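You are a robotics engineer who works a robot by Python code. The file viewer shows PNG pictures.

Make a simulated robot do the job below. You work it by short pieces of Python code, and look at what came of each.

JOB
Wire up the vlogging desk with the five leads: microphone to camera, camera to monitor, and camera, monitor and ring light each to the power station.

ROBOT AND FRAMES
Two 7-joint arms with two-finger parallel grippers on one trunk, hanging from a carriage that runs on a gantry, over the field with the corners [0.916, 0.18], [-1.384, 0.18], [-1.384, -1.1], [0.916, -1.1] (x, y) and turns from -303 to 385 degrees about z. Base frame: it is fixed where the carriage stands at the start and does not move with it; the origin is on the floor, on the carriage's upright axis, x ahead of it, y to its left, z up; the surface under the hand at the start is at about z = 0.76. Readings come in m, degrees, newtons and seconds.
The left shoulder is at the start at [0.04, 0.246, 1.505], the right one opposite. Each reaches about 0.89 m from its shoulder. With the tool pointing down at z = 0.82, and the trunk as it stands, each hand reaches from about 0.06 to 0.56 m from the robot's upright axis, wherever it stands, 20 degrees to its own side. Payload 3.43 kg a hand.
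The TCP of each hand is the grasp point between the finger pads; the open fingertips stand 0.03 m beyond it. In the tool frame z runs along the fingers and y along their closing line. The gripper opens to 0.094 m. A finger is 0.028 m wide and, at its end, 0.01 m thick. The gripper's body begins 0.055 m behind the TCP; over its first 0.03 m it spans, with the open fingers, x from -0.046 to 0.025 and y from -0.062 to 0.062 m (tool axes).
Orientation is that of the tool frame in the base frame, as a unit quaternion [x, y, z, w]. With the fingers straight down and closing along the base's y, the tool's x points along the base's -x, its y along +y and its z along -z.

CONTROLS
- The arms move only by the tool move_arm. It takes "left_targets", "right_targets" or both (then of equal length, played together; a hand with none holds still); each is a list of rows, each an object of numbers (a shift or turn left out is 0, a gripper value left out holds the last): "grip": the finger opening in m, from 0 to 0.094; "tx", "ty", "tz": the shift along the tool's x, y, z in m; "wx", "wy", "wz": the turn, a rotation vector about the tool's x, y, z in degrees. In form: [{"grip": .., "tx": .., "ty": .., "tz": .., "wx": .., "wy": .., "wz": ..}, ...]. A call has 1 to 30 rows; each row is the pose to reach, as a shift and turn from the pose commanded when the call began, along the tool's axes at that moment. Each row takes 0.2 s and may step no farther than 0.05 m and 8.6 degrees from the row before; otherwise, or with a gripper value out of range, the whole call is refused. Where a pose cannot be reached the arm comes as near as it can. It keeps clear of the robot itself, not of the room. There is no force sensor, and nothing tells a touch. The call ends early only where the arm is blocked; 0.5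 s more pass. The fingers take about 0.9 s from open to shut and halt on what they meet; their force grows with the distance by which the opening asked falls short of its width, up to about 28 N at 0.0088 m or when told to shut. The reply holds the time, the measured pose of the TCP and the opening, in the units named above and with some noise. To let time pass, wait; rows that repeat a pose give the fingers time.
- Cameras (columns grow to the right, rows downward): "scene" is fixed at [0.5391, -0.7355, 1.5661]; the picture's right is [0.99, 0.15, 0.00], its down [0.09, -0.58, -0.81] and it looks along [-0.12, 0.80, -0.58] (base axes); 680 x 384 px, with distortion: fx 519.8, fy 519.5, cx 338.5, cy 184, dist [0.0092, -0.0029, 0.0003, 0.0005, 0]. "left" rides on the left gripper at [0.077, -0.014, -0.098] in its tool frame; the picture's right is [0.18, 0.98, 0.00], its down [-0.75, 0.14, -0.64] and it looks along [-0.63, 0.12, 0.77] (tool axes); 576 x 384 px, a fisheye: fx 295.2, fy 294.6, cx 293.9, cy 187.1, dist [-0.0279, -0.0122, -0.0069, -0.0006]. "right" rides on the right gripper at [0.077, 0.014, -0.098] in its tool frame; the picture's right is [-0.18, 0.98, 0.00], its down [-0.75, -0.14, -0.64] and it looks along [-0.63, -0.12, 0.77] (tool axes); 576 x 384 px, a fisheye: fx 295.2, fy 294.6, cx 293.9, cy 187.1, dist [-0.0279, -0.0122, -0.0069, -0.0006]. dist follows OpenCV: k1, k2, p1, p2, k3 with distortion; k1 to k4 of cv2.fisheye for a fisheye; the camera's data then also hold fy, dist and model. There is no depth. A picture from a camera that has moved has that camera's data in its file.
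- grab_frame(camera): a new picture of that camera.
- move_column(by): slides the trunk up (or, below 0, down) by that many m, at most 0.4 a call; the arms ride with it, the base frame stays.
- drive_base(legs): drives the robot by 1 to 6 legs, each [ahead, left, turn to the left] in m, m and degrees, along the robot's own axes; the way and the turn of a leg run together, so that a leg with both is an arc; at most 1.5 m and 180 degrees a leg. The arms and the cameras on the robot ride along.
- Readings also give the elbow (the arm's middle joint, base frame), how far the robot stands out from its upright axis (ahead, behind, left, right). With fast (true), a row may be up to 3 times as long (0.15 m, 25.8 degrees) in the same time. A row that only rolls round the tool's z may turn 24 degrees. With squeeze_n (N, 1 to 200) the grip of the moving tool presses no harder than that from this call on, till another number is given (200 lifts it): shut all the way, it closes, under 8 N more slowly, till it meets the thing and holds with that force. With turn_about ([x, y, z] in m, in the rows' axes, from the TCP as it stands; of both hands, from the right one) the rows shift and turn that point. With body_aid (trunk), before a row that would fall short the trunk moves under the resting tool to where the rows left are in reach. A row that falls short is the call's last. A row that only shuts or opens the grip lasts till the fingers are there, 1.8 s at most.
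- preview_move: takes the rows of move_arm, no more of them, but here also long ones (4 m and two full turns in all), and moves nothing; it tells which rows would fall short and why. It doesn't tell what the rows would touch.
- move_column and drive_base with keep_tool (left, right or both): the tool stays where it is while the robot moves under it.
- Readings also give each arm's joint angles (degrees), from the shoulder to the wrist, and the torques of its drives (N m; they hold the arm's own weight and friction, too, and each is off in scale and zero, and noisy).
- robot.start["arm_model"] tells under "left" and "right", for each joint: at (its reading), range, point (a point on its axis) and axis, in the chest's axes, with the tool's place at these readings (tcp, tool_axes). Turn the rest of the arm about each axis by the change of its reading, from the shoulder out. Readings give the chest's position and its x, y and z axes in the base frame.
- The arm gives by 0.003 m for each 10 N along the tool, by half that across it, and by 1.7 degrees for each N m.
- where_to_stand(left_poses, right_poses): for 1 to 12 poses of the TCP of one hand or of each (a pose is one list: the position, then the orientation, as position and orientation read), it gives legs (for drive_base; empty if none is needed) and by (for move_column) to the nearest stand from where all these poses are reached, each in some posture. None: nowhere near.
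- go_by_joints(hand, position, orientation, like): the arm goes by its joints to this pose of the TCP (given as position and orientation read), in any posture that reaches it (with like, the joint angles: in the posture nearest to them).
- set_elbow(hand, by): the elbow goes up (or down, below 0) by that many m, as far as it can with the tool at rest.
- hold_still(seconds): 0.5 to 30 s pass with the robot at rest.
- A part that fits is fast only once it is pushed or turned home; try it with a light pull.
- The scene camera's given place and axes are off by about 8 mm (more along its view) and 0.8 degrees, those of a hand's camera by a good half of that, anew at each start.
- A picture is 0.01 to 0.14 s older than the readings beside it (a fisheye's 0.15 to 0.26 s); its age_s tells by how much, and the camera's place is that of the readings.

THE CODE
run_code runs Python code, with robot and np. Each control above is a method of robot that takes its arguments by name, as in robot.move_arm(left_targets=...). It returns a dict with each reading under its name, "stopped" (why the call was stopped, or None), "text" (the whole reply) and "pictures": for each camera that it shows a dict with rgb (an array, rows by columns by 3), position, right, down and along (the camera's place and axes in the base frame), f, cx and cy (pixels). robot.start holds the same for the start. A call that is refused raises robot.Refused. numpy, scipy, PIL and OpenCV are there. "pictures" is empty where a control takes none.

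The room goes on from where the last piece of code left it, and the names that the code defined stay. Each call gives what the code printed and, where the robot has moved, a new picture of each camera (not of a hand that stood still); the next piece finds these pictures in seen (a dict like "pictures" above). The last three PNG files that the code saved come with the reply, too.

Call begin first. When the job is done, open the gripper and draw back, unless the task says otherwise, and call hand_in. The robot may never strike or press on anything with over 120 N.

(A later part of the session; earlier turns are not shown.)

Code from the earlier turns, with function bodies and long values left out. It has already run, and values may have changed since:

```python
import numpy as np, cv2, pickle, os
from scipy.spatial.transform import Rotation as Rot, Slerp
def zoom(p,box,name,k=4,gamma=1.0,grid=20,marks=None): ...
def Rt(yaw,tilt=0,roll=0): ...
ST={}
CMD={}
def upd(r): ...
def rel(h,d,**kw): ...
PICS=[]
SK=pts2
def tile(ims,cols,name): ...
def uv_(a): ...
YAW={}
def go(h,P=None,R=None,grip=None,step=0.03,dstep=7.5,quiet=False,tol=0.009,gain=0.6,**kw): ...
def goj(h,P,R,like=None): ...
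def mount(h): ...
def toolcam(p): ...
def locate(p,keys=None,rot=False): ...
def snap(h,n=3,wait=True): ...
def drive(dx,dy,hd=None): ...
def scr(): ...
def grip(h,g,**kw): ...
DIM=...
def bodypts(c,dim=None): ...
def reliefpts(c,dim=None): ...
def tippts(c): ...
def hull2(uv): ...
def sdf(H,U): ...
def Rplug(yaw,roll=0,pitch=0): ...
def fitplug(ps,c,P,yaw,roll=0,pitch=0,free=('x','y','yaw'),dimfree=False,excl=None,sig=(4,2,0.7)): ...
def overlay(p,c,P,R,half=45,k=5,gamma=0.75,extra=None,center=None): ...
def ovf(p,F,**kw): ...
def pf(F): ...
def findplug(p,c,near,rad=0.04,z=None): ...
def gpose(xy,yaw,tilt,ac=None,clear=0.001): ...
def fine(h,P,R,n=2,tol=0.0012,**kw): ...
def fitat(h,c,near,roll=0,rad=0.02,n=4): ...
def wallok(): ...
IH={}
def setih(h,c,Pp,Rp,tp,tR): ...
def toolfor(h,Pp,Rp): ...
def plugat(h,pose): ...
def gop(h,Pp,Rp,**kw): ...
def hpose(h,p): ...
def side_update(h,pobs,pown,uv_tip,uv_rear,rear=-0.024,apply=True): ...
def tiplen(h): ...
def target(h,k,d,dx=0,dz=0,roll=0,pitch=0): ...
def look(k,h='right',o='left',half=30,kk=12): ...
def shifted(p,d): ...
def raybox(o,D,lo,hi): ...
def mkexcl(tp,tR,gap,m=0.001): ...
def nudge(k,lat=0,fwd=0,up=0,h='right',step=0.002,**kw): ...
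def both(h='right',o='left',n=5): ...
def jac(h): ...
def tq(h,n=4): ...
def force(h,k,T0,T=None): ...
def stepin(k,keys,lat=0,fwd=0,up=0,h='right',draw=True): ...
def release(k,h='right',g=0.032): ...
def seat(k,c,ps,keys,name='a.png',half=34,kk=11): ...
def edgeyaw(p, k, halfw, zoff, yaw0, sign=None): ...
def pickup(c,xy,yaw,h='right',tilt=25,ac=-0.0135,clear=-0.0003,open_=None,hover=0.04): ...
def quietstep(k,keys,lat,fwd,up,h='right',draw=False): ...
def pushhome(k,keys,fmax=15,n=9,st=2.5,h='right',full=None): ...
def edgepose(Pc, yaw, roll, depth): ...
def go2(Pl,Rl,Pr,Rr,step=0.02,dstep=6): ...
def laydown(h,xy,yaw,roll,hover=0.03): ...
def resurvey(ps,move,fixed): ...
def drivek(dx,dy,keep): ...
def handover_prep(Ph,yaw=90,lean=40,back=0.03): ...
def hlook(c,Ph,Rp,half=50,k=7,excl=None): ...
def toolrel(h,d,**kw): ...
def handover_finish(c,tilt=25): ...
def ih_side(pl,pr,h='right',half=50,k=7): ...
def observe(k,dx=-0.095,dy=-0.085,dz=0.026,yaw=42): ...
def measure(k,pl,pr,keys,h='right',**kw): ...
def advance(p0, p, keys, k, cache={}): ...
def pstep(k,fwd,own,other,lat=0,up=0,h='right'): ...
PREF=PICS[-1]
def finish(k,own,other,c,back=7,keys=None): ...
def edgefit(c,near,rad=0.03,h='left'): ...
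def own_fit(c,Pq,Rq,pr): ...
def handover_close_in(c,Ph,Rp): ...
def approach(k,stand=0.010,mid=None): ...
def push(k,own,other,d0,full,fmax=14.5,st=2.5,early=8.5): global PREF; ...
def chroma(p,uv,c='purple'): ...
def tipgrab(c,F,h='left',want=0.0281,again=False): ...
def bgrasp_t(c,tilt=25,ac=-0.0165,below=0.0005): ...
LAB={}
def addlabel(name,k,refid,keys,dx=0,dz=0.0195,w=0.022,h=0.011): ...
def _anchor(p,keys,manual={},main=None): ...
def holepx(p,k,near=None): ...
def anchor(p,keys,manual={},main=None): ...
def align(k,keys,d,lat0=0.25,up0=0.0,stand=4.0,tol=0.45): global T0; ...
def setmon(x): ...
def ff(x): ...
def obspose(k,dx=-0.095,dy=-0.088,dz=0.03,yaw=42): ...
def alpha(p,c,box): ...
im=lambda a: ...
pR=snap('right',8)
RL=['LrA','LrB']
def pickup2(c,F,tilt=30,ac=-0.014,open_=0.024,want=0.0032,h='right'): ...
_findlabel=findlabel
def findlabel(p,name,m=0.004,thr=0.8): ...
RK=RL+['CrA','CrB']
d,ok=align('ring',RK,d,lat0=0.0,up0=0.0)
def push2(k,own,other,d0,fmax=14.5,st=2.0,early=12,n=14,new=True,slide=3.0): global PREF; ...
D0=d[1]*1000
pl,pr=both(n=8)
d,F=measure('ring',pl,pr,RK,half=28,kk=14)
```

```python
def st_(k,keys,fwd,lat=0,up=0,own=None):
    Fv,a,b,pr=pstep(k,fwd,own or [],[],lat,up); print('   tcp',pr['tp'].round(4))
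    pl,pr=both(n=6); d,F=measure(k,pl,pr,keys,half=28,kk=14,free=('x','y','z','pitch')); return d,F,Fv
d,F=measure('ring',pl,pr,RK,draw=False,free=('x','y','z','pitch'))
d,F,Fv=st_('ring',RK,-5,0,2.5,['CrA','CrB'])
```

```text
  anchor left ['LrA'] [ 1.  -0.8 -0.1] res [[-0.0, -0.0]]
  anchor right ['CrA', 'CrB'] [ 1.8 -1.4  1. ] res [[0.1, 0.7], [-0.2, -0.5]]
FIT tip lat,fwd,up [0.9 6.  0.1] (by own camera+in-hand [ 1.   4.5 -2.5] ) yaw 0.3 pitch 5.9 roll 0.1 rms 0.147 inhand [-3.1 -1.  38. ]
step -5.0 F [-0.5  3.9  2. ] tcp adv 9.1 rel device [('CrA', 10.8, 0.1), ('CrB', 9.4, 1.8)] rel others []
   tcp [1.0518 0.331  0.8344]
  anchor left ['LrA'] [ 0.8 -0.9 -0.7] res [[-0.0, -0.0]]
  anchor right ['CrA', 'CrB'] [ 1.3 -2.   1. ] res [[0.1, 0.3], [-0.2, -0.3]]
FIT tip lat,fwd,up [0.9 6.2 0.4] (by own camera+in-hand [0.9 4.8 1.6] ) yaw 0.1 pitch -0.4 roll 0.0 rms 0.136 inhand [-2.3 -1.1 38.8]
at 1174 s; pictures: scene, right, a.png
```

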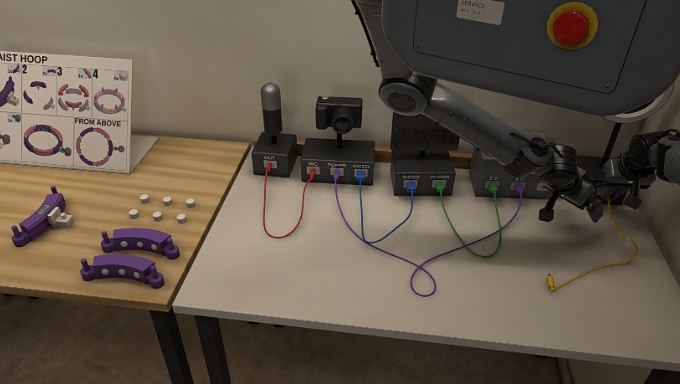

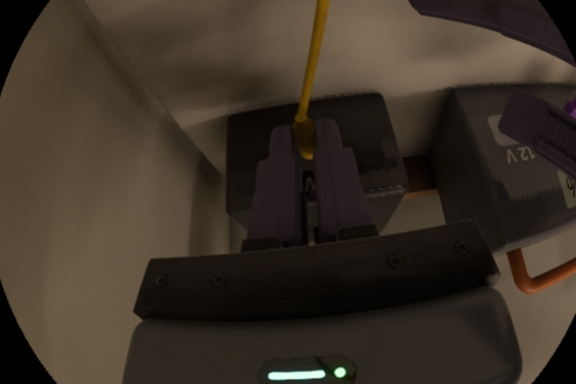

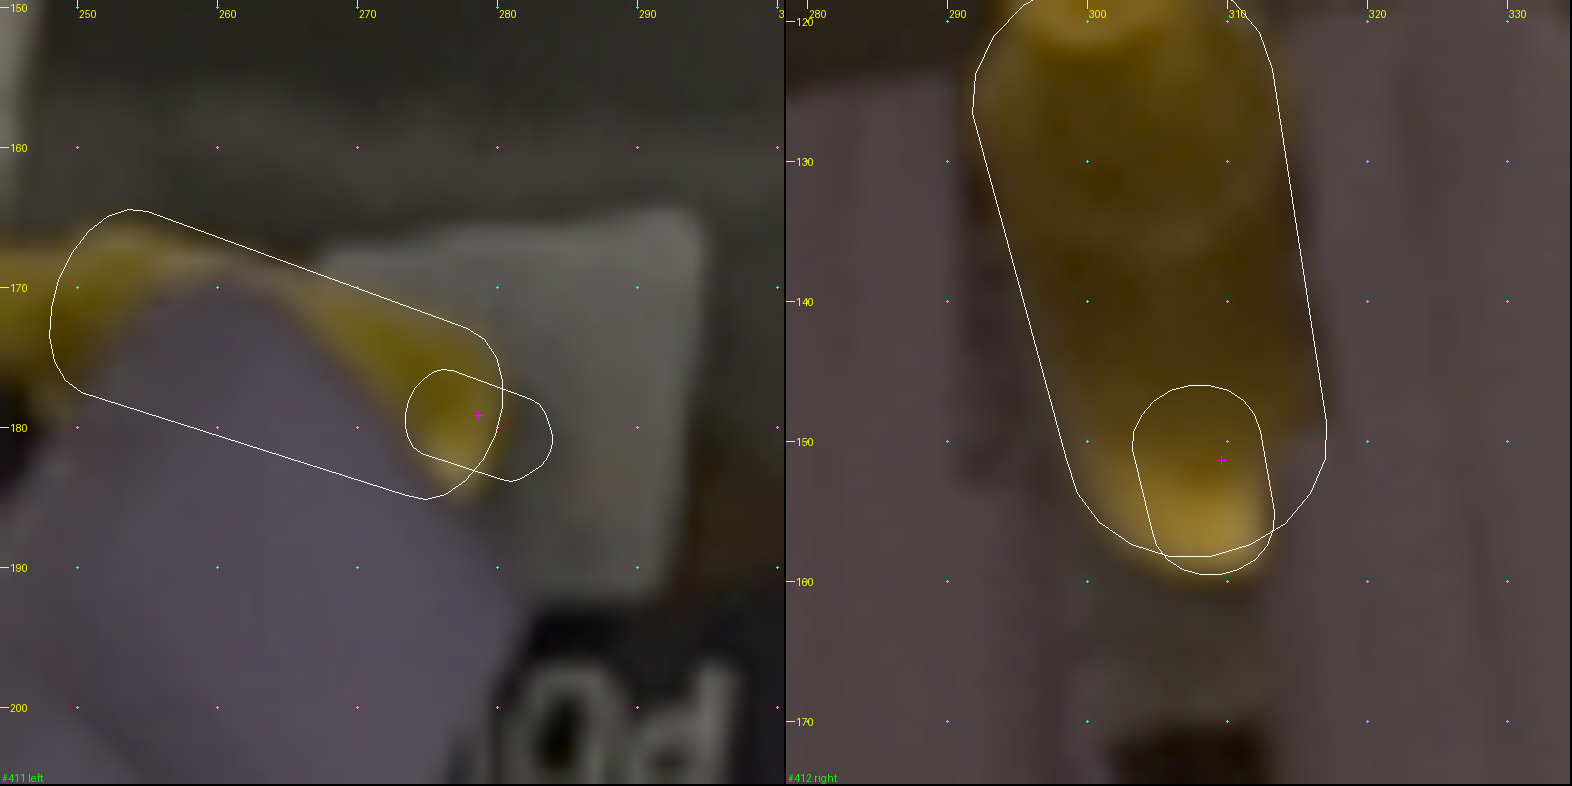

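```python
for i in range(6):
    d,F,Fv=st_('ring',RK,2.0,-0.1,0.15,['CrA','CrB'])
    if Fv[1]>14.5 or abs(F['pitch'])>4.5 or d[1]>0.012: break
```

```text
step 2.0 F [ 0.9  9.1 -1.3] tcp adv 9.2 rel device [('CrA', 10.7, 0.0), ('CrB', 9.5, 1.9)] rel others []
   tcp [1.0523 0.331  0.8353]
  anchor left ['LrA'] [ 0.9 -0.9 -0.7] res [[-0.0, -0.0]]
  anchor right ['CrA', 'CrB'] [ 0.8 -2.1  0.4] res [[0.1, 0.4], [-0.2, -0.4]]
FIT tip lat,fwd,up [0.9 6.1 0.4] (by own camera+in-hand [0.9 4.7 1.7] ) yaw 0.2 pitch -0.8 roll 0.1 rms 0.134 inhand [-2.3 -1.1 38.8]
step 2.0 F [ 0.7 11.  -1.8] tcp adv 10.5 rel device [('CrA', 11.1, 0.1), ('CrB', 9.7, 1.8)] rel others []
   tcp [1.0523 0.3324 0.8343]
  anchor left ['LrA'] [ 0.9 -0.9 -0.7] res [[-0.0, -0.0]]
  anchor right ['CrA', 'CrB'] [ 1.1 -2.6  1.3] res [[0.1, 0.3], [-0.2, -0.3]]
FIT tip lat,fwd,up [1.  7.1 0.3] (by own camera+in-hand [1.1 5.4 1.4] ) yaw 0.2 pitch -0.2 roll 0.2 rms 0.138 inhand [-2.6 -1.1 39. ]
step 2.0 F [-0.8 10.9 -0.2] tcp adv 11.0 rel device [('CrA', 12.0, 0.4), ('CrB', 10.3, 2.2)] rel others []
   tcp [1.0519 0.3328 0.8348]
  no anchor left
  anchor right ['CrA', 'CrB'] [ 1.4 -2.3  1. ] res [[0.1, 0.4], [-0.2, -0.3]]
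FIT tip lat,fwd,up [1.1 8.5 0.2] (by own camera+in-hand [1.1 6.2 1.5] ) yaw 0.1 pitch -0.2 roll 0.0 rms 0.151 inhand [-3.  -1.1 39.6]
step 2.0 F [-1.  10.9 -0.2] tcp adv 12.3 rel device [('CrA', 13.7, 0.0)] rel others []
   tcp [1.0522 0.3341 0.8345]
  no anchor left
  anchor right ['CrA'] [0.2 0.1 0. ] res [[-0.0, 0.0]]
FIT tip lat,fwd,up [0.2 9.3 0.2] (by own camera+in-hand [0.3 9.8 0.4] ) yaw 0.0 pitch -0.6 roll 0.0 rms 0.145 inhand [-1.1 -1.  37.1]
step 2.0 F [ 0.  15.  -1.3] tcp adv 12.9 rel device [('CrA', 13.6, 0.2)] rel others []
   tcp [1.0523 0.3348 0.8342]
  no anchor left
  anchor right ['CrA'] [-0.1  0.3  0.3] res [[0.0, 0.0]]
FIT tip lat,fwd,up [-0.1  9.4  0.5] (by own camera+in-hand [ 0.1 10.4  0.1] ) yaw 0.1 pitch -0.8 roll -0.0 rms 0.143 inhand [-0.8 -0.9 36.4]
at 1188 s; pictures: scene, right, a.png
```

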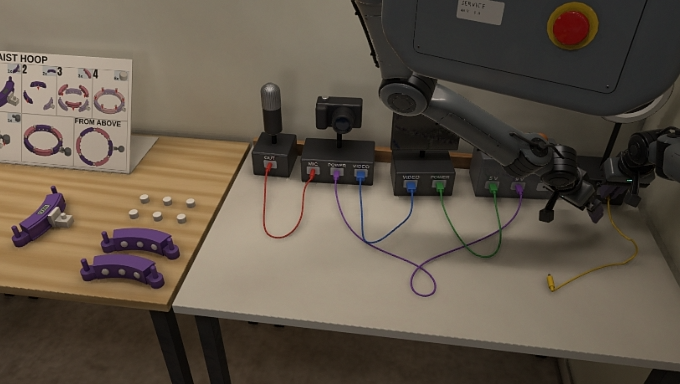

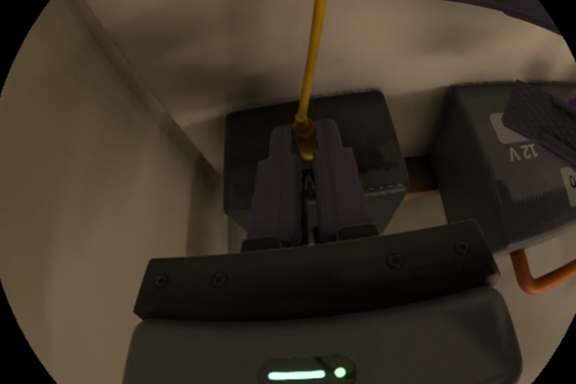

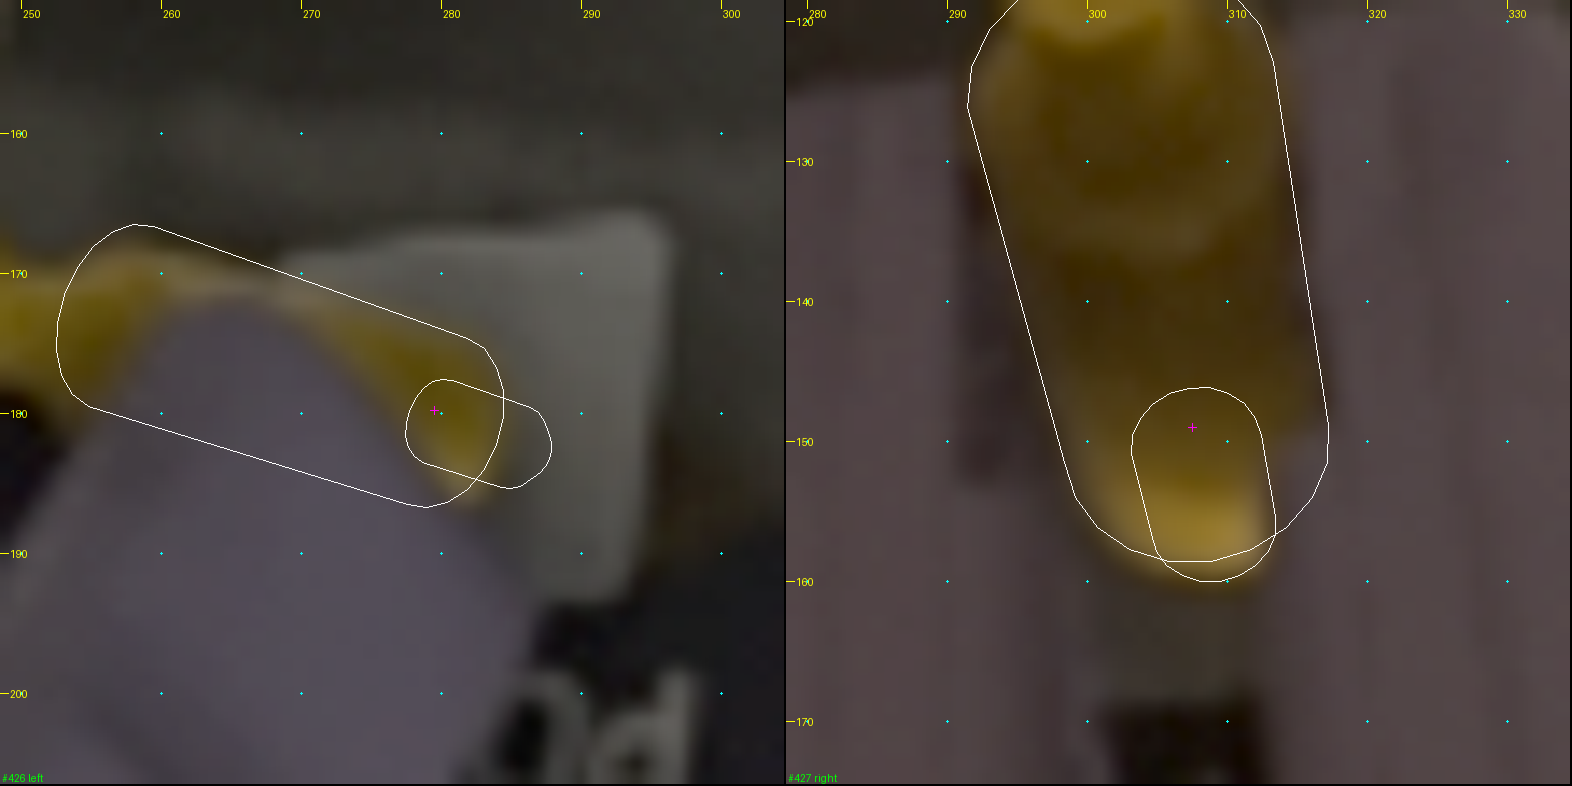

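```python
k='ring'; own=['CrA']; other=['L12']
Fv,a,b,pr=pstep(k,-6.5,own,other,0,-1.5)
for i in range(3):
    if Fv[1]<-2.5: break
    Fv,a,b,pr=pstep(k,-2,own,other,0,-0.2)
nudge(k,0,-Fv[1]*0.5,0); release(k,g=0.03)
pl,pr=both(n=8); seat(k,'yellow',[pl,pr],RL)
qs=[anchor(q,RL) for q in(pl,pr)]
F=fitplug(qs,'yellow',SK[k]-uv_(YAW[k])*DIM['yellow'][0]/2,YAW[k],0,0,free=('x','y','z'),sig=(2,.7)); print('plug front rel. face',(F['P']+uv_(YAW[k])*DIM['yellow'][0]/2-SK[k])@Rplug(YAW[k])*1000)
```

```text
step -6.5 F [-0.3  4.7  1.2] tcp adv 12.5 rel device [('CrA', 14.9, 0.7)] rel others []
step -2.0 F [-2.6  0.4  0.7] tcp adv 12.1 rel device [('CrA', 15.0, 0.4)] rel others []
step -2.0 F [-4.  -5.8  3.5] tcp adv 11.7 rel device [('CrA', 15.0, 0.4)] rel others []
right gap 0.0303 pos [1.0515 0.334  0.8345] tq [12.48, 1.97, 2.94, 8.13, 0.19, 0.4, 0.13]
  anchor left ['LrA', 'LrB'] [ 0.9 -0.7 -0. ] res [[-0.1, -0.0], [0.0, -0.0]]
  anchor right ['LrB'] [ 0.8 -0.2 -0.2] res [[-0.0, -0.0]]
  anchor left ['LrA', 'LrB'] [ 0.9 -0.7 -0. ] res [[-0.1, -0.0], [0.0, -0.0]]
  anchor right ['LrB'] [ 0.8 -0.2 -0.2] res [[-0.0, -0.0]]
plug front rel. face [-1.6434  0.1456  1.6599]
at 1199 s; pictures: scene, right, a.png
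```

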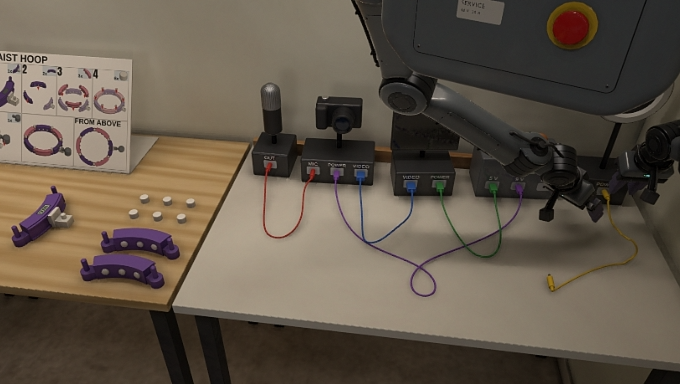

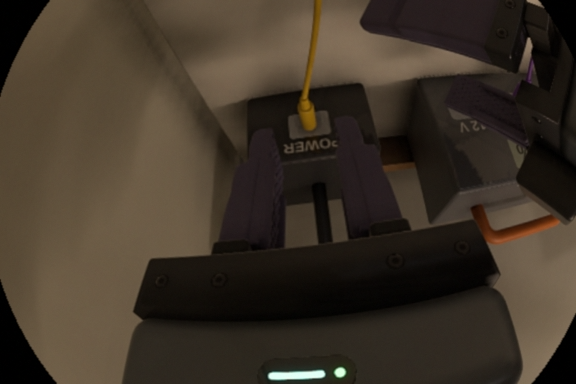

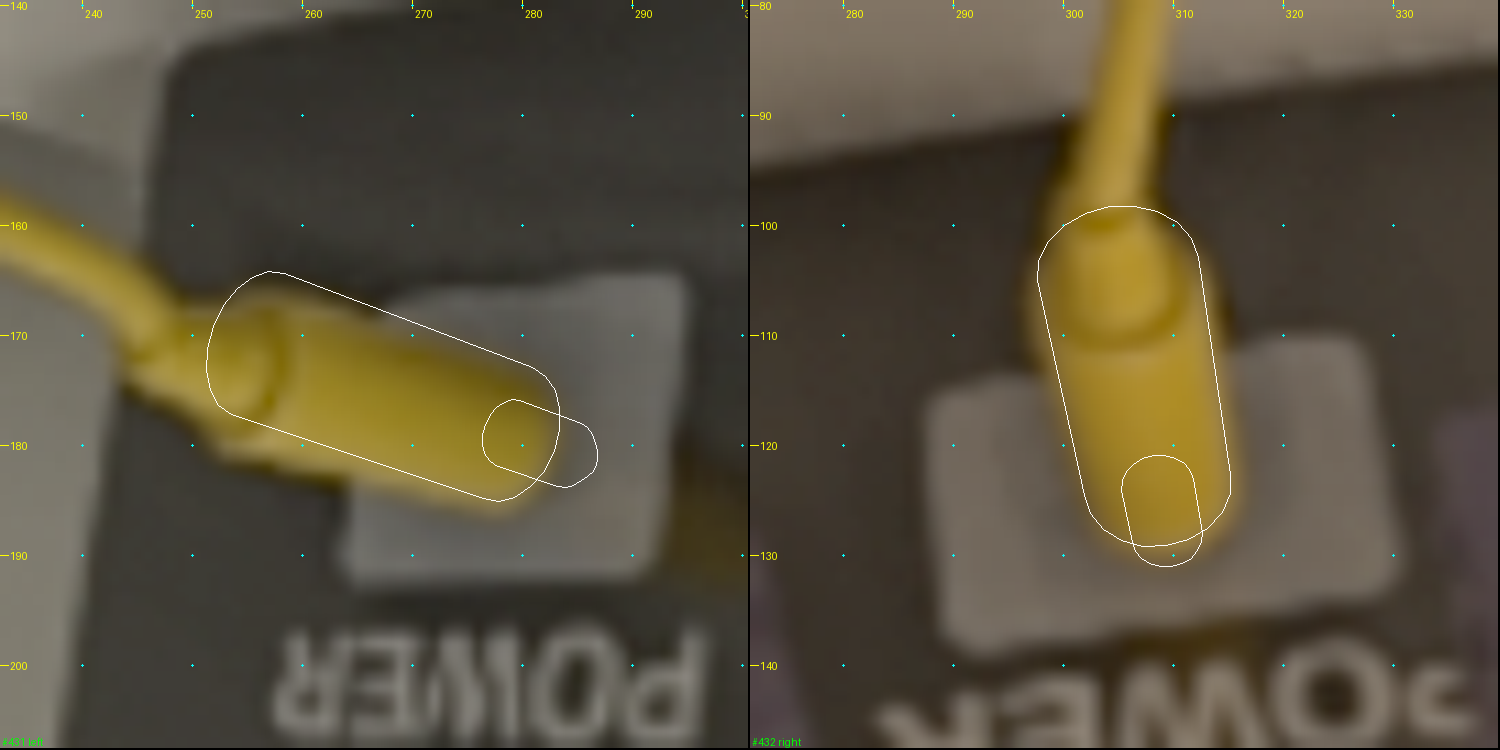

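```python
def seatfit(k,c,qs,dim=False):
    F=fitplug(qs,c,SK[k]-uv_(YAW[k])*DIM[c][0]/2,YAW[k],0,0,free=('x','y','z','pitch','yaw'),sig=(2,.7),dimfree=dim); pf(F)
    Rq=Rplug(F['yaw'],0,F['pitch']); print(k,'front rel. face (fwd,left,up)',((F['P']+Rq[:,0]*DIM[c][0]/2-SK[k])@Rplug(YAW[k])*1000).round(1),'dyaw %.1f'%(F['yaw']-YAW[k])); return F
F=seatfit('ring','yellow',qs); F=seatfit('ring','yellow',qs,True)
tile([ovf(q,F,half=34,k=11) for q in qs],2,'a.png')
```

```text
yellow [1.0527 0.3505 0.8033] yaw 91.0 roll 0.0 pitch -0.9 dim [27.6 11.2 11.2] rms 0.160
ring front rel. face (fwd,left,up) [-1.5  0.5  1.4] dyaw 1.2
yellow [1.0527 0.35   0.8032] yaw 89.8 roll 0.0 pitch -1.5 dim [30.1 11.7 11.2] rms 0.162
ring front rel. face (fwd,left,up) [-2.   0.1  1.1] dyaw -0.0
at 1199 s; pictures: a.png
```

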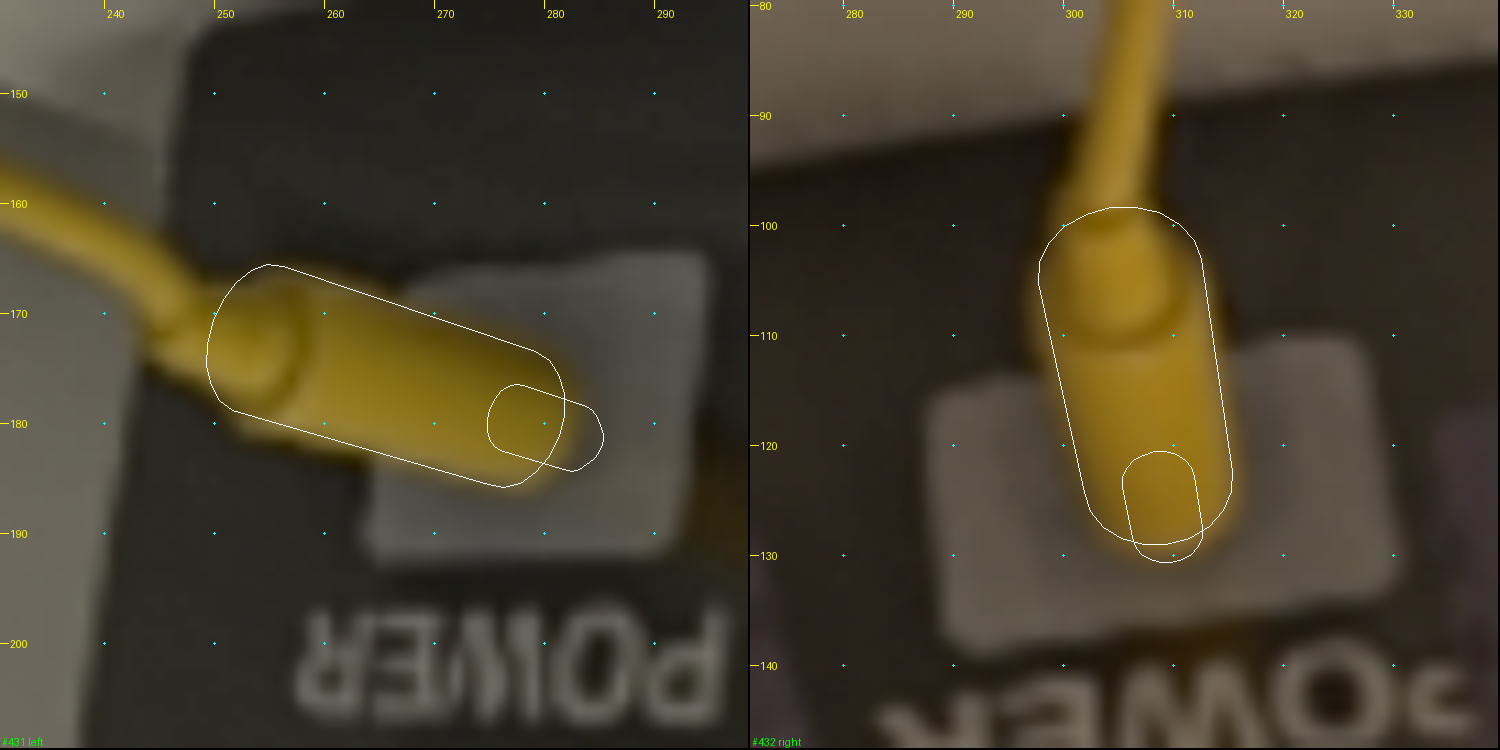

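```python
k='ring'; R=Rt(90,31.5); P=np.array([1.0520,0.3335,0.8285])
go('right',P+[0,-0.008,0.025],R,grip=0.026,step=0.012,quiet=True); fine('right',P,R,step=0.005)
T0=tq('right',3); pl0,pr0=both(n=5)
grip('right',0); print('F after closing',force('right',k,T0,tq('right',3)).round(1))
pl,pr=both(n=6); PREF=pr
IH['right']=dict(c='yellow',t=(SK[k]+[0,-0.015,0.001]-pr['tp'])@pr['tR'],R=pr['tR'].T@Rplug(90,0,-3)); print(IH['right']['t'])
tile([np.array(zoom(q,b,None,10,0.65)) for q,b in((pl0,(235,145,305,205)),(pr0,(270,110,340,170)),(pl,(235,145,305,205)),(pr,(270,110,340,170)))],2,'a.png')
```

```text
right fine [1.0511 0.3344 0.8278] [-0.9  0.9 -0.7] [9.3, 11.0, -18.1, 67.0, -18.9, -38.3, 13.6]
right gap 0.0105 pos [1.0509 0.3346 0.8279] tq [11.8, 1.76, 3.08, 8.4, 0.3, 0.42, 0.11]
F after closing [ 0.2 -0.2 -0.1]
[-0.0006 -0.0015  0.0301]
at 1207 s; pictures: scene, right, a.png
```

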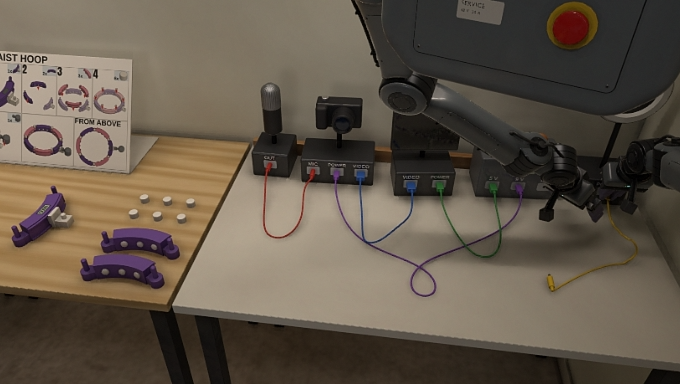

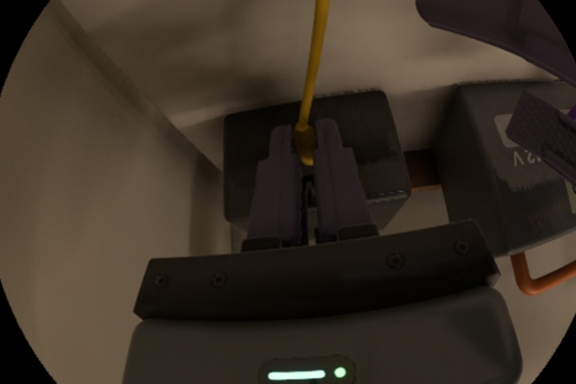

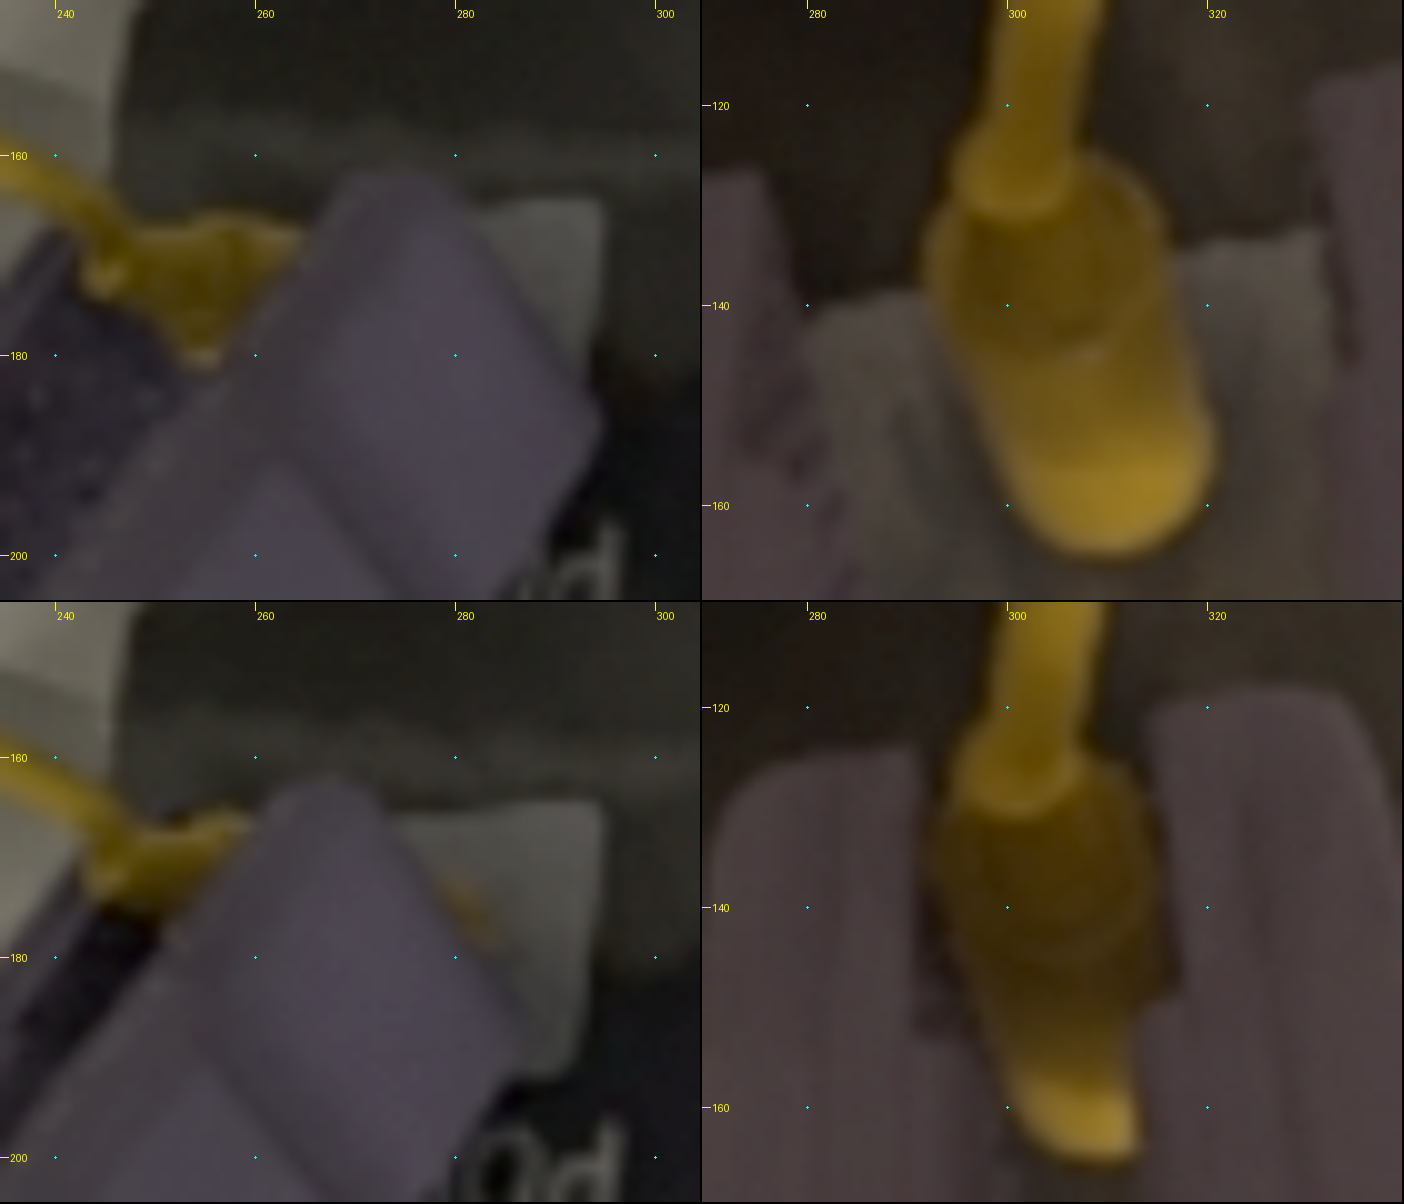

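```python
Pc,Rc=CMD['right']; Q=Rot.from_rotvec([3.2,0,0],degrees=True).as_matrix(); C=SK[k]+[0,0.002,0]
print('pitch sign check',(Q@[0,1,0]).round(3))
go('right',C+Q@(Pc-C),Q@Rc,gain=0,step=0.002,dstep=1,quiet=True); print('F',force('right',k,T0,tq('right',3)).round(1))
for i in range(8):
    Fv,a,b,pr=pstep(k,2.0,['CrA'],['L12'],0,0.3); print('   tcp',pr['tp'].round(4))
    tc=(pr['tp']-PREF['tp'])[1]*1000
    if Fv[1]>13.5 or tc>4.5: break
pl=snap('left',6)
tile([np.array(zoom(q,b,None,10,0.65)) for q,b in((pl,(235,145,305,205)),(pr,(270,110,340,170)))],2,'a.png')
```

```text
pitch sign check [0.    0.998 0.056]
F [-2.4 -0.3  0.7]
step 2.0 F [-0.8  4.9 -0.9] tcp adv -1.7 rel device [('CrA', 1.9, 0.4)] rel others []
   tcp [1.0514 0.3329 0.8264]
step 2.0 F [-0.9  7.5 -0.6] tcp adv -1.7 rel device [('CrA', 1.9, 0.2)] rel others []
   tcp [1.051  0.333  0.8268]
step 2.0 F [-1.5 10.1 -0.1] tcp adv -1.1 rel device [('CrA', 2.1, 0.3)] rel others []
   tcp [1.0511 0.3335 0.8262]
step 2.0 F [-1.4 14.5 -1.9] tcp adv -0.3 rel device [('CrA', 2.0, 0.3)] rel others []
   tcp [1.0512 0.3344 0.8263]
at 1218 s; pictures: scene, a.png
```

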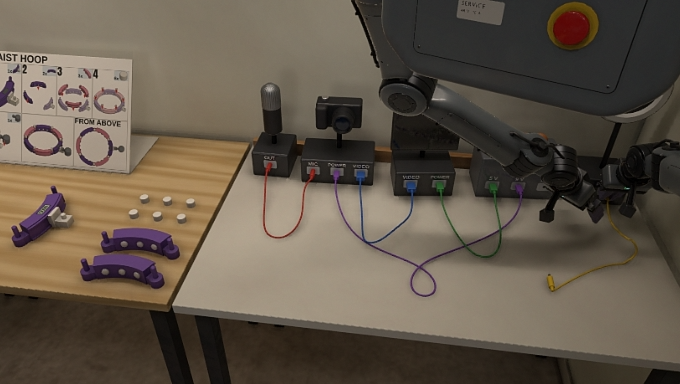

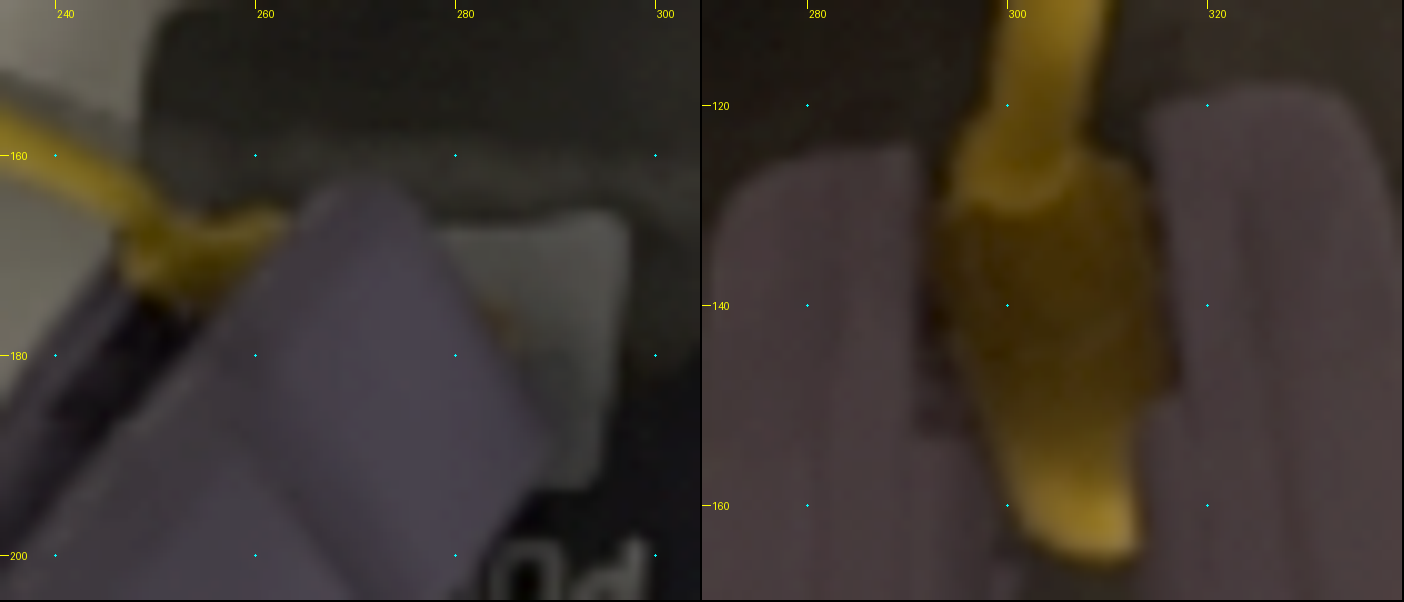

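```python
Fv,a,b,pr=pstep(k,-7,['CrA'],[],0,-1.0)
nudge(k,0,-Fv[1]*0.4,0); release(k,g=0.03)
pl,pr=both(n=8); seat(k,'yellow',[pl,pr],RL)
qs=[anchor(q,RL) for q in(pl,pr)]; F=seatfit('ring','yellow',qs)
```

```text
step -7.0 F [-2.5  2.4  2.2] tcp adv -1.0 rel device [('CrA', 2.5, 0.4)] rel others []
right gap 0.0306 pos [1.0504 0.3331 0.8284] tq [11.13, 1.86, 2.87, 8.61, 0.29, 0.53, 0.11]
  anchor left ['LrA', 'LrB'] [ 0.6 -0.6 -0.3] res [[-0.0, -0.0], [0.0, -0.0]]
  anchor right ['LrA', 'LrB'] [ 1.7 -0.6 -0.8] res [[0.0, -0.0], [-0.1, -0.0]]
  anchor left ['LrA', 'LrB'] [ 0.6 -0.6 -0.3] res [[-0.0, -0.0], [0.0, -0.0]]
  anchor right ['LrA', 'LrB'] [ 1.7 -0.6 -0.8] res [[0.0, -0.0], [-0.1, -0.0]]
yellow [1.0524 0.351  0.8024] yaw 90.3 roll 0.0 pitch 1.9 dim [27.6 11.2 11.2] rms 0.162
ring front rel. face (fwd,left,up) [-1.1  0.6  1.1] dyaw 0.5
at 1225 s; pictures: scene, right, a.png
```

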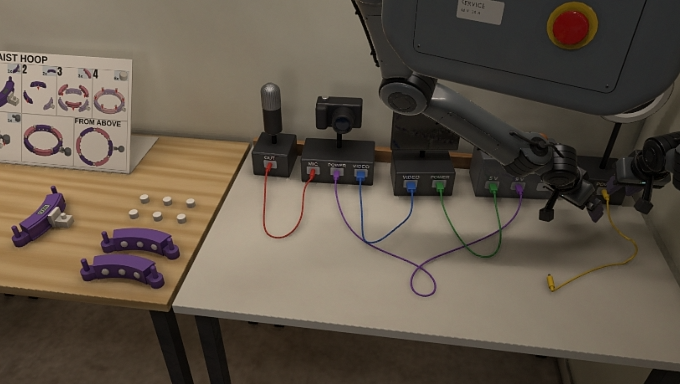

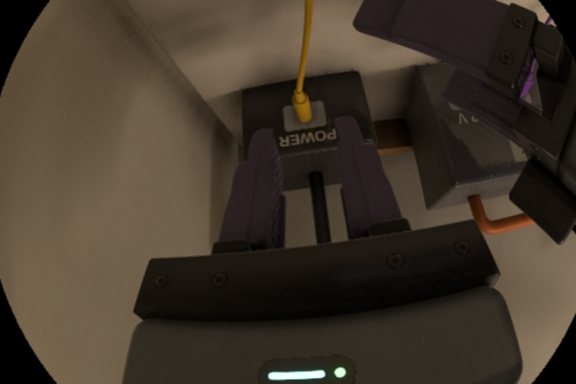

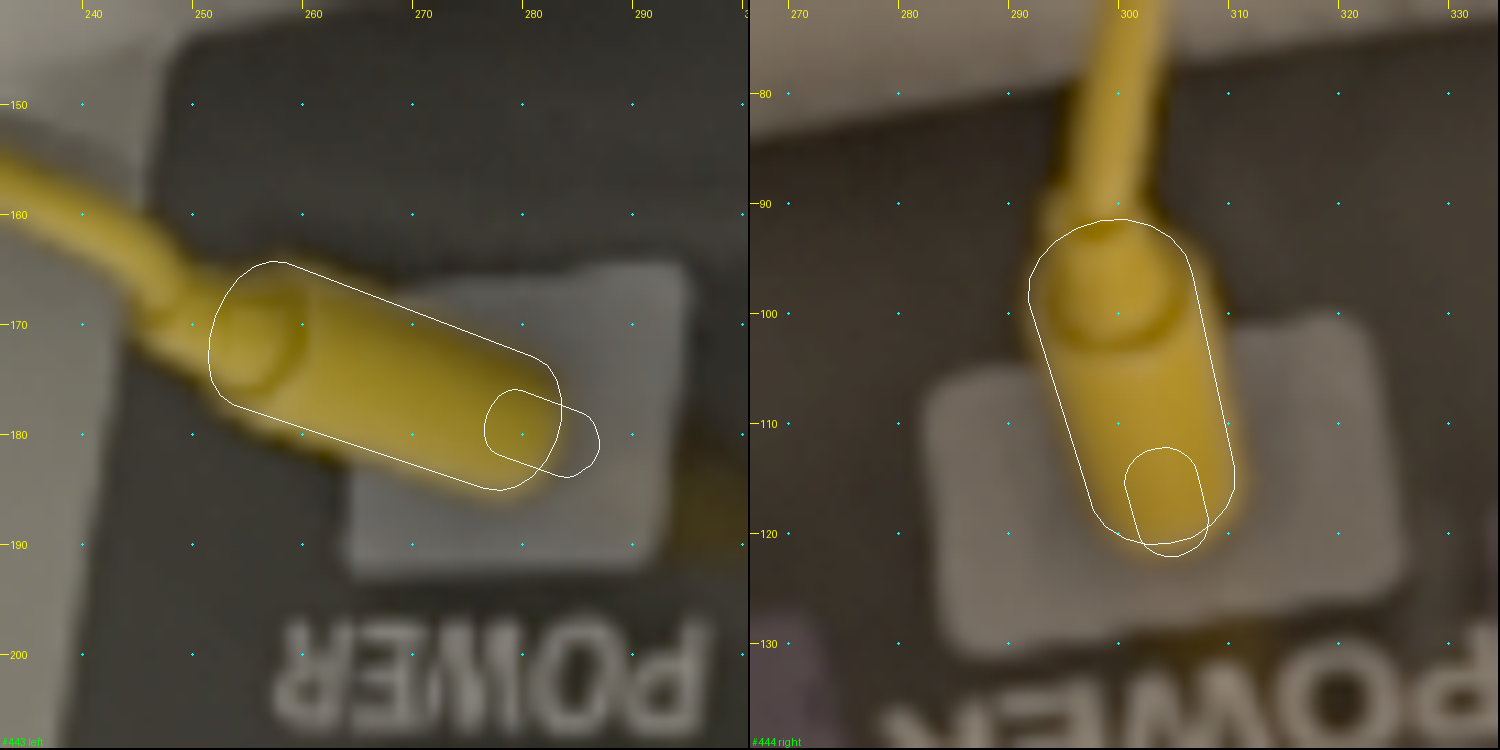

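```python
go('left',[0.91,0.23,0.89],Rt(40,38),quiet=True)
go('left',[0.78,0.18,0.95],Rt(40,30),quiet=True)
go('left',[0.66,0.17,0.96],Rt(50,25)); print(ST['left_elbow'])
go('right',[0.97,0.18,0.89],Rt(88,28),grip=0.05,quiet=True); print(ST['right_elbow'])
drive(0.0,-0.08)
go('right',[0.88,0.05,0.85],Rt(90,28),grip=0.04); print(ST['right_elbow'])
p,F=fitat('right','yellow',[0.877,0.07],0,0.025)
tile([ovf(p,F,half=60,k=7)],1,'a.png')
```

```text
left at [0.6614 0.1729 0.9605] err mm [1.4 2.9 0.5] deg [-0.16  0.2   0.04] gap 0.094 q [17.0, 50.2, -93.1, 129.1, 28.1, -69.8, 48.7]
[0.2761, 0.1985, 1.2202]
[0.9861, -0.2627, 1.1397]
base [0.6822, -0.1704, 66.8] None L [0.662  0.0936 0.9609] R [0.9738 0.1013 0.89  ] [0.4, 0.109, 0.554, 0.418]
right at [0.8782 0.0508 0.8511] err mm [-1.8  0.8  1.1] deg [ 0.15  0.24 -0.28] gap 0.0402 q [-23.9, 18.8, -36.7, 104.5, 12.3, -46.8, 6.8]
[0.9665, -0.3645, 1.1432]
yellow [0.8777 0.0692 0.7676] yaw 88.9 roll 0.0 pitch 0.0 dim [27.6 11.2 11.2] rms 0.203
at 1234 s; pictures: scene, right, left, a.png
```

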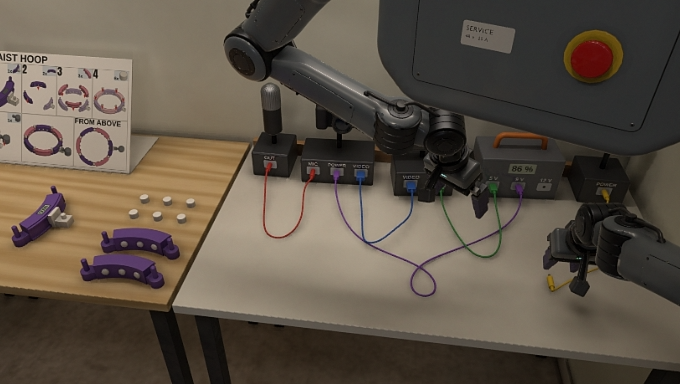

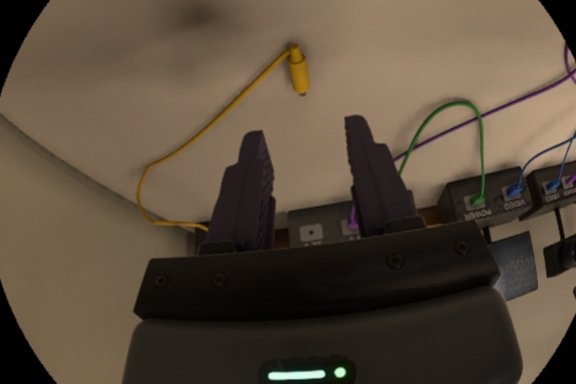

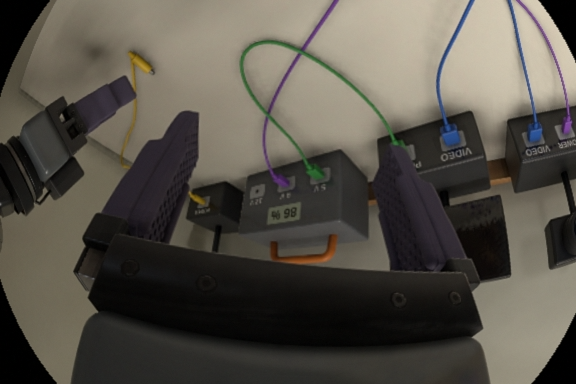

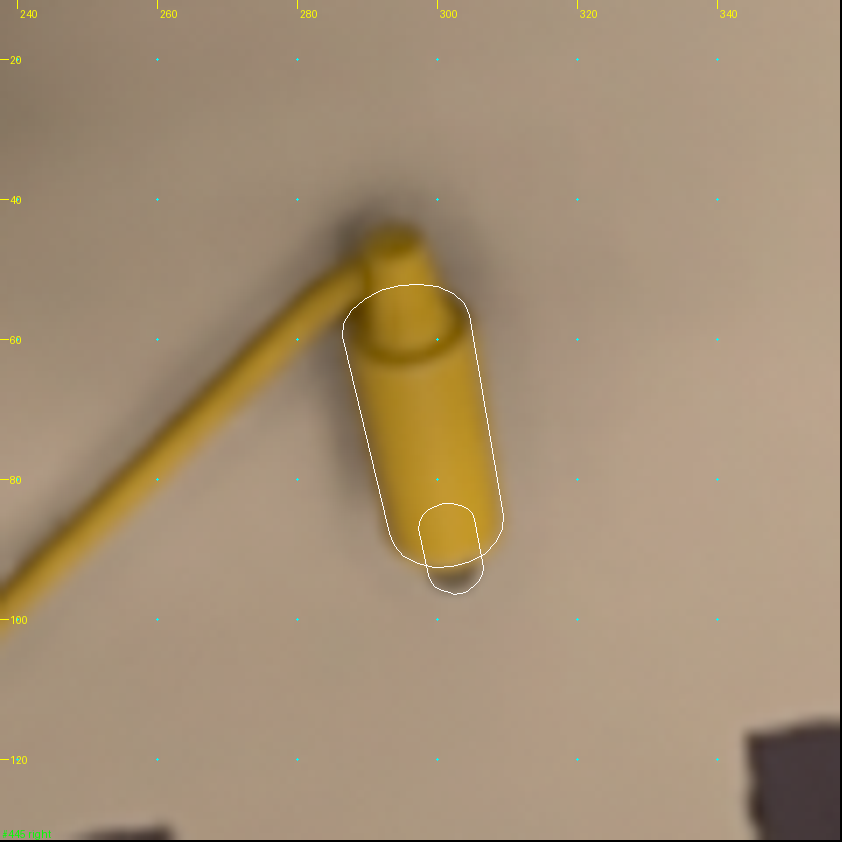

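```python
P,R=gpose(F['P'],F['yaw'],28,-0.008,0.0003)
go('right',P+[0,0,0.02],R,grip=0.021,quiet=True)
p=snap('right',4); F=fitplug([p],'yellow',F['P'],F['yaw'],0,excl=mkexcl(p['tp'],p['tR'],ST['right_finger_gap'])); pf(F)
P,R=gpose(F['P'],F['yaw'],28,-0.008,0.0003); fine('right',P,R,step=0.005); grip('right',0)
rel('right',[0,0,0.025],step=0.01,quiet=True)
P,R=gpose([0.905,0.235],88,28,-0.008,0.0008)
go('right',P+[0,0,0.025],R,step=0.015); p1=snap('right',3); print(ST['right_elbow'])
zoom(p1,(120,0,460,240),'a.png',3,0.7)
```

```text
yellow [0.8779 0.0686 0.7676] yaw 88.1 roll 0.0 pitch 0.0 dim [27.6 11.2 11.2] rms 0.184
right fine [0.8792 0.057  0.7962] [ 1.6 -1.9  0.8] [-20.3, 14.8, -37.2, 91.9, 12.9, -39.5, 7.8]
right gap 0.011 pos [0.8793 0.0584 0.7964] tq [-0.69, -1.23, -1.27, 6.51, -0.6, 0.23, 0.23]
right at [0.9026 0.2255 0.8194] err mm [-2.1  0.2 -1.5] deg [-0.01  0.04 -0.16] gap 0.0107 q [1.0, 3.0, -31.4, 75.1, 3.2, -47.0, 8.5]
[0.9393, -0.1996, 1.1143]
at 1243 s; pictures: scene, right, a.png
```

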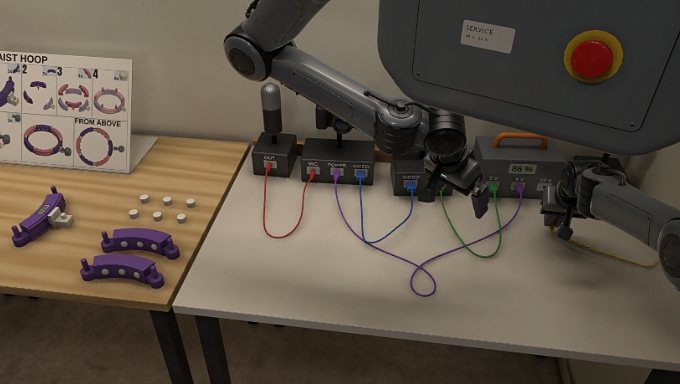

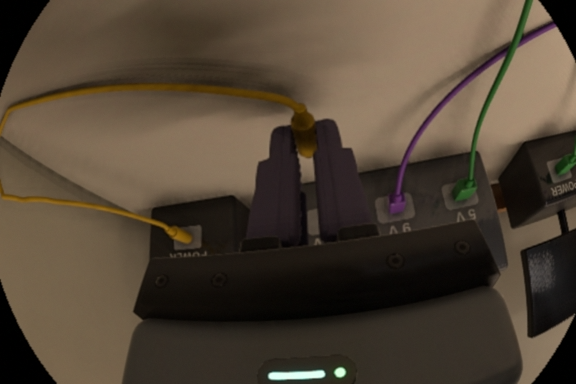

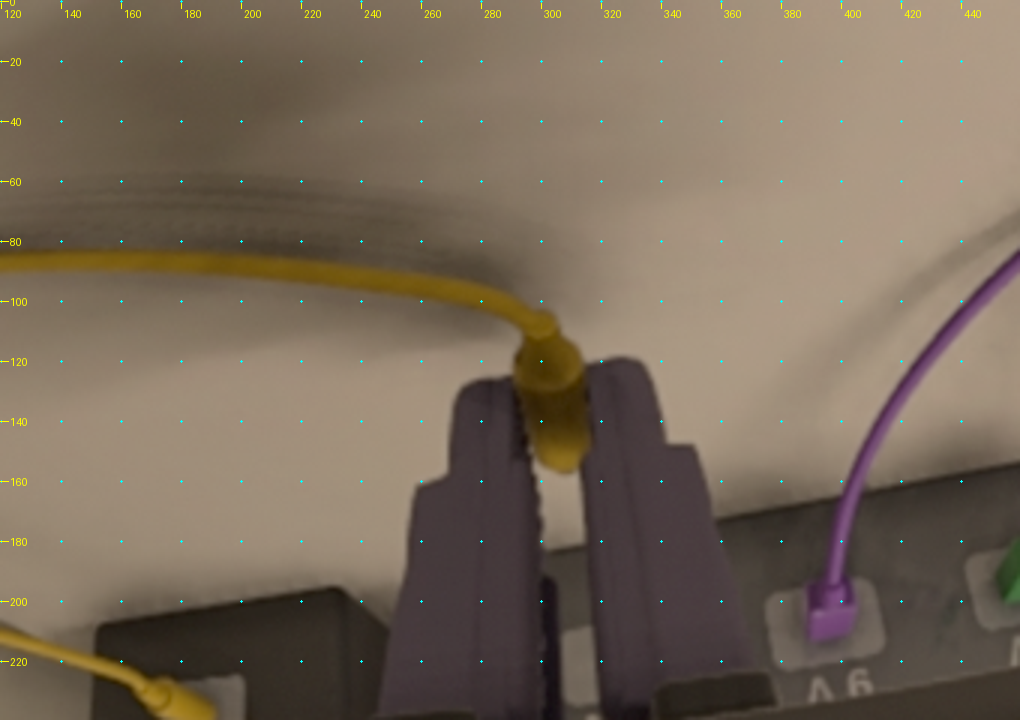

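```python
fine('right',P,R,step=0.005); grip('right',0.022); upd(robot.hold_still(seconds=0.5))
rel('right',[0,-0.003,0.02],step=0.008,quiet=True)
p,F=fitat('right','yellow',[0.905,0.235],0,0.02)
ims=pickup2('yellow',F,tilt=28,ac=-0.015,open_=0.024,want=0.0036)
tile(ims,2,'a.png')
```

```text
right fine [0.904  0.2252 0.7962] [-0.7 -0.1  0.3] [2.4, 2.1, -31.3, 69.2, 3.0, -42.7, 8.6]
right gap 0.0215 pos [0.9041 0.2253 0.7964] tq [8.89, -3.73, 1.1, 8.62, 0.18, 0.42, 0.1]
yellow [0.9051 0.2351 0.7676] yaw 87.0 roll 0.0 pitch 0.0 dim [27.6 11.2 11.2] rms 0.113
yellow [0.9054 0.2331 0.7676] yaw 87.0 roll 0.0 pitch 0.0 dim [27.6 11.2 11.2] rms 0.106
right fine [0.9043 0.2163 0.7947] [-0.3 -0.1 -0.1] [1.1, 2.6, -31.5, 70.6, 3.8, -42.7, 8.8]
yellow [0.9059 0.2334 0.7676] yaw 86.4 roll 0.0 pitch 0.0 dim [27.6 11.2 11.2] rms 0.112
 t [-1.2 -0.3 32.8] front clearance 3.8 z 0.7951904162521173
right gap 0.0104 pos [0.9041 0.2165 0.795 ] tq [8.52, -3.47, 0.67, 8.69, 0.18, 0.4, 0.14]
at 1254 s; pictures: scene, right, a.png
```

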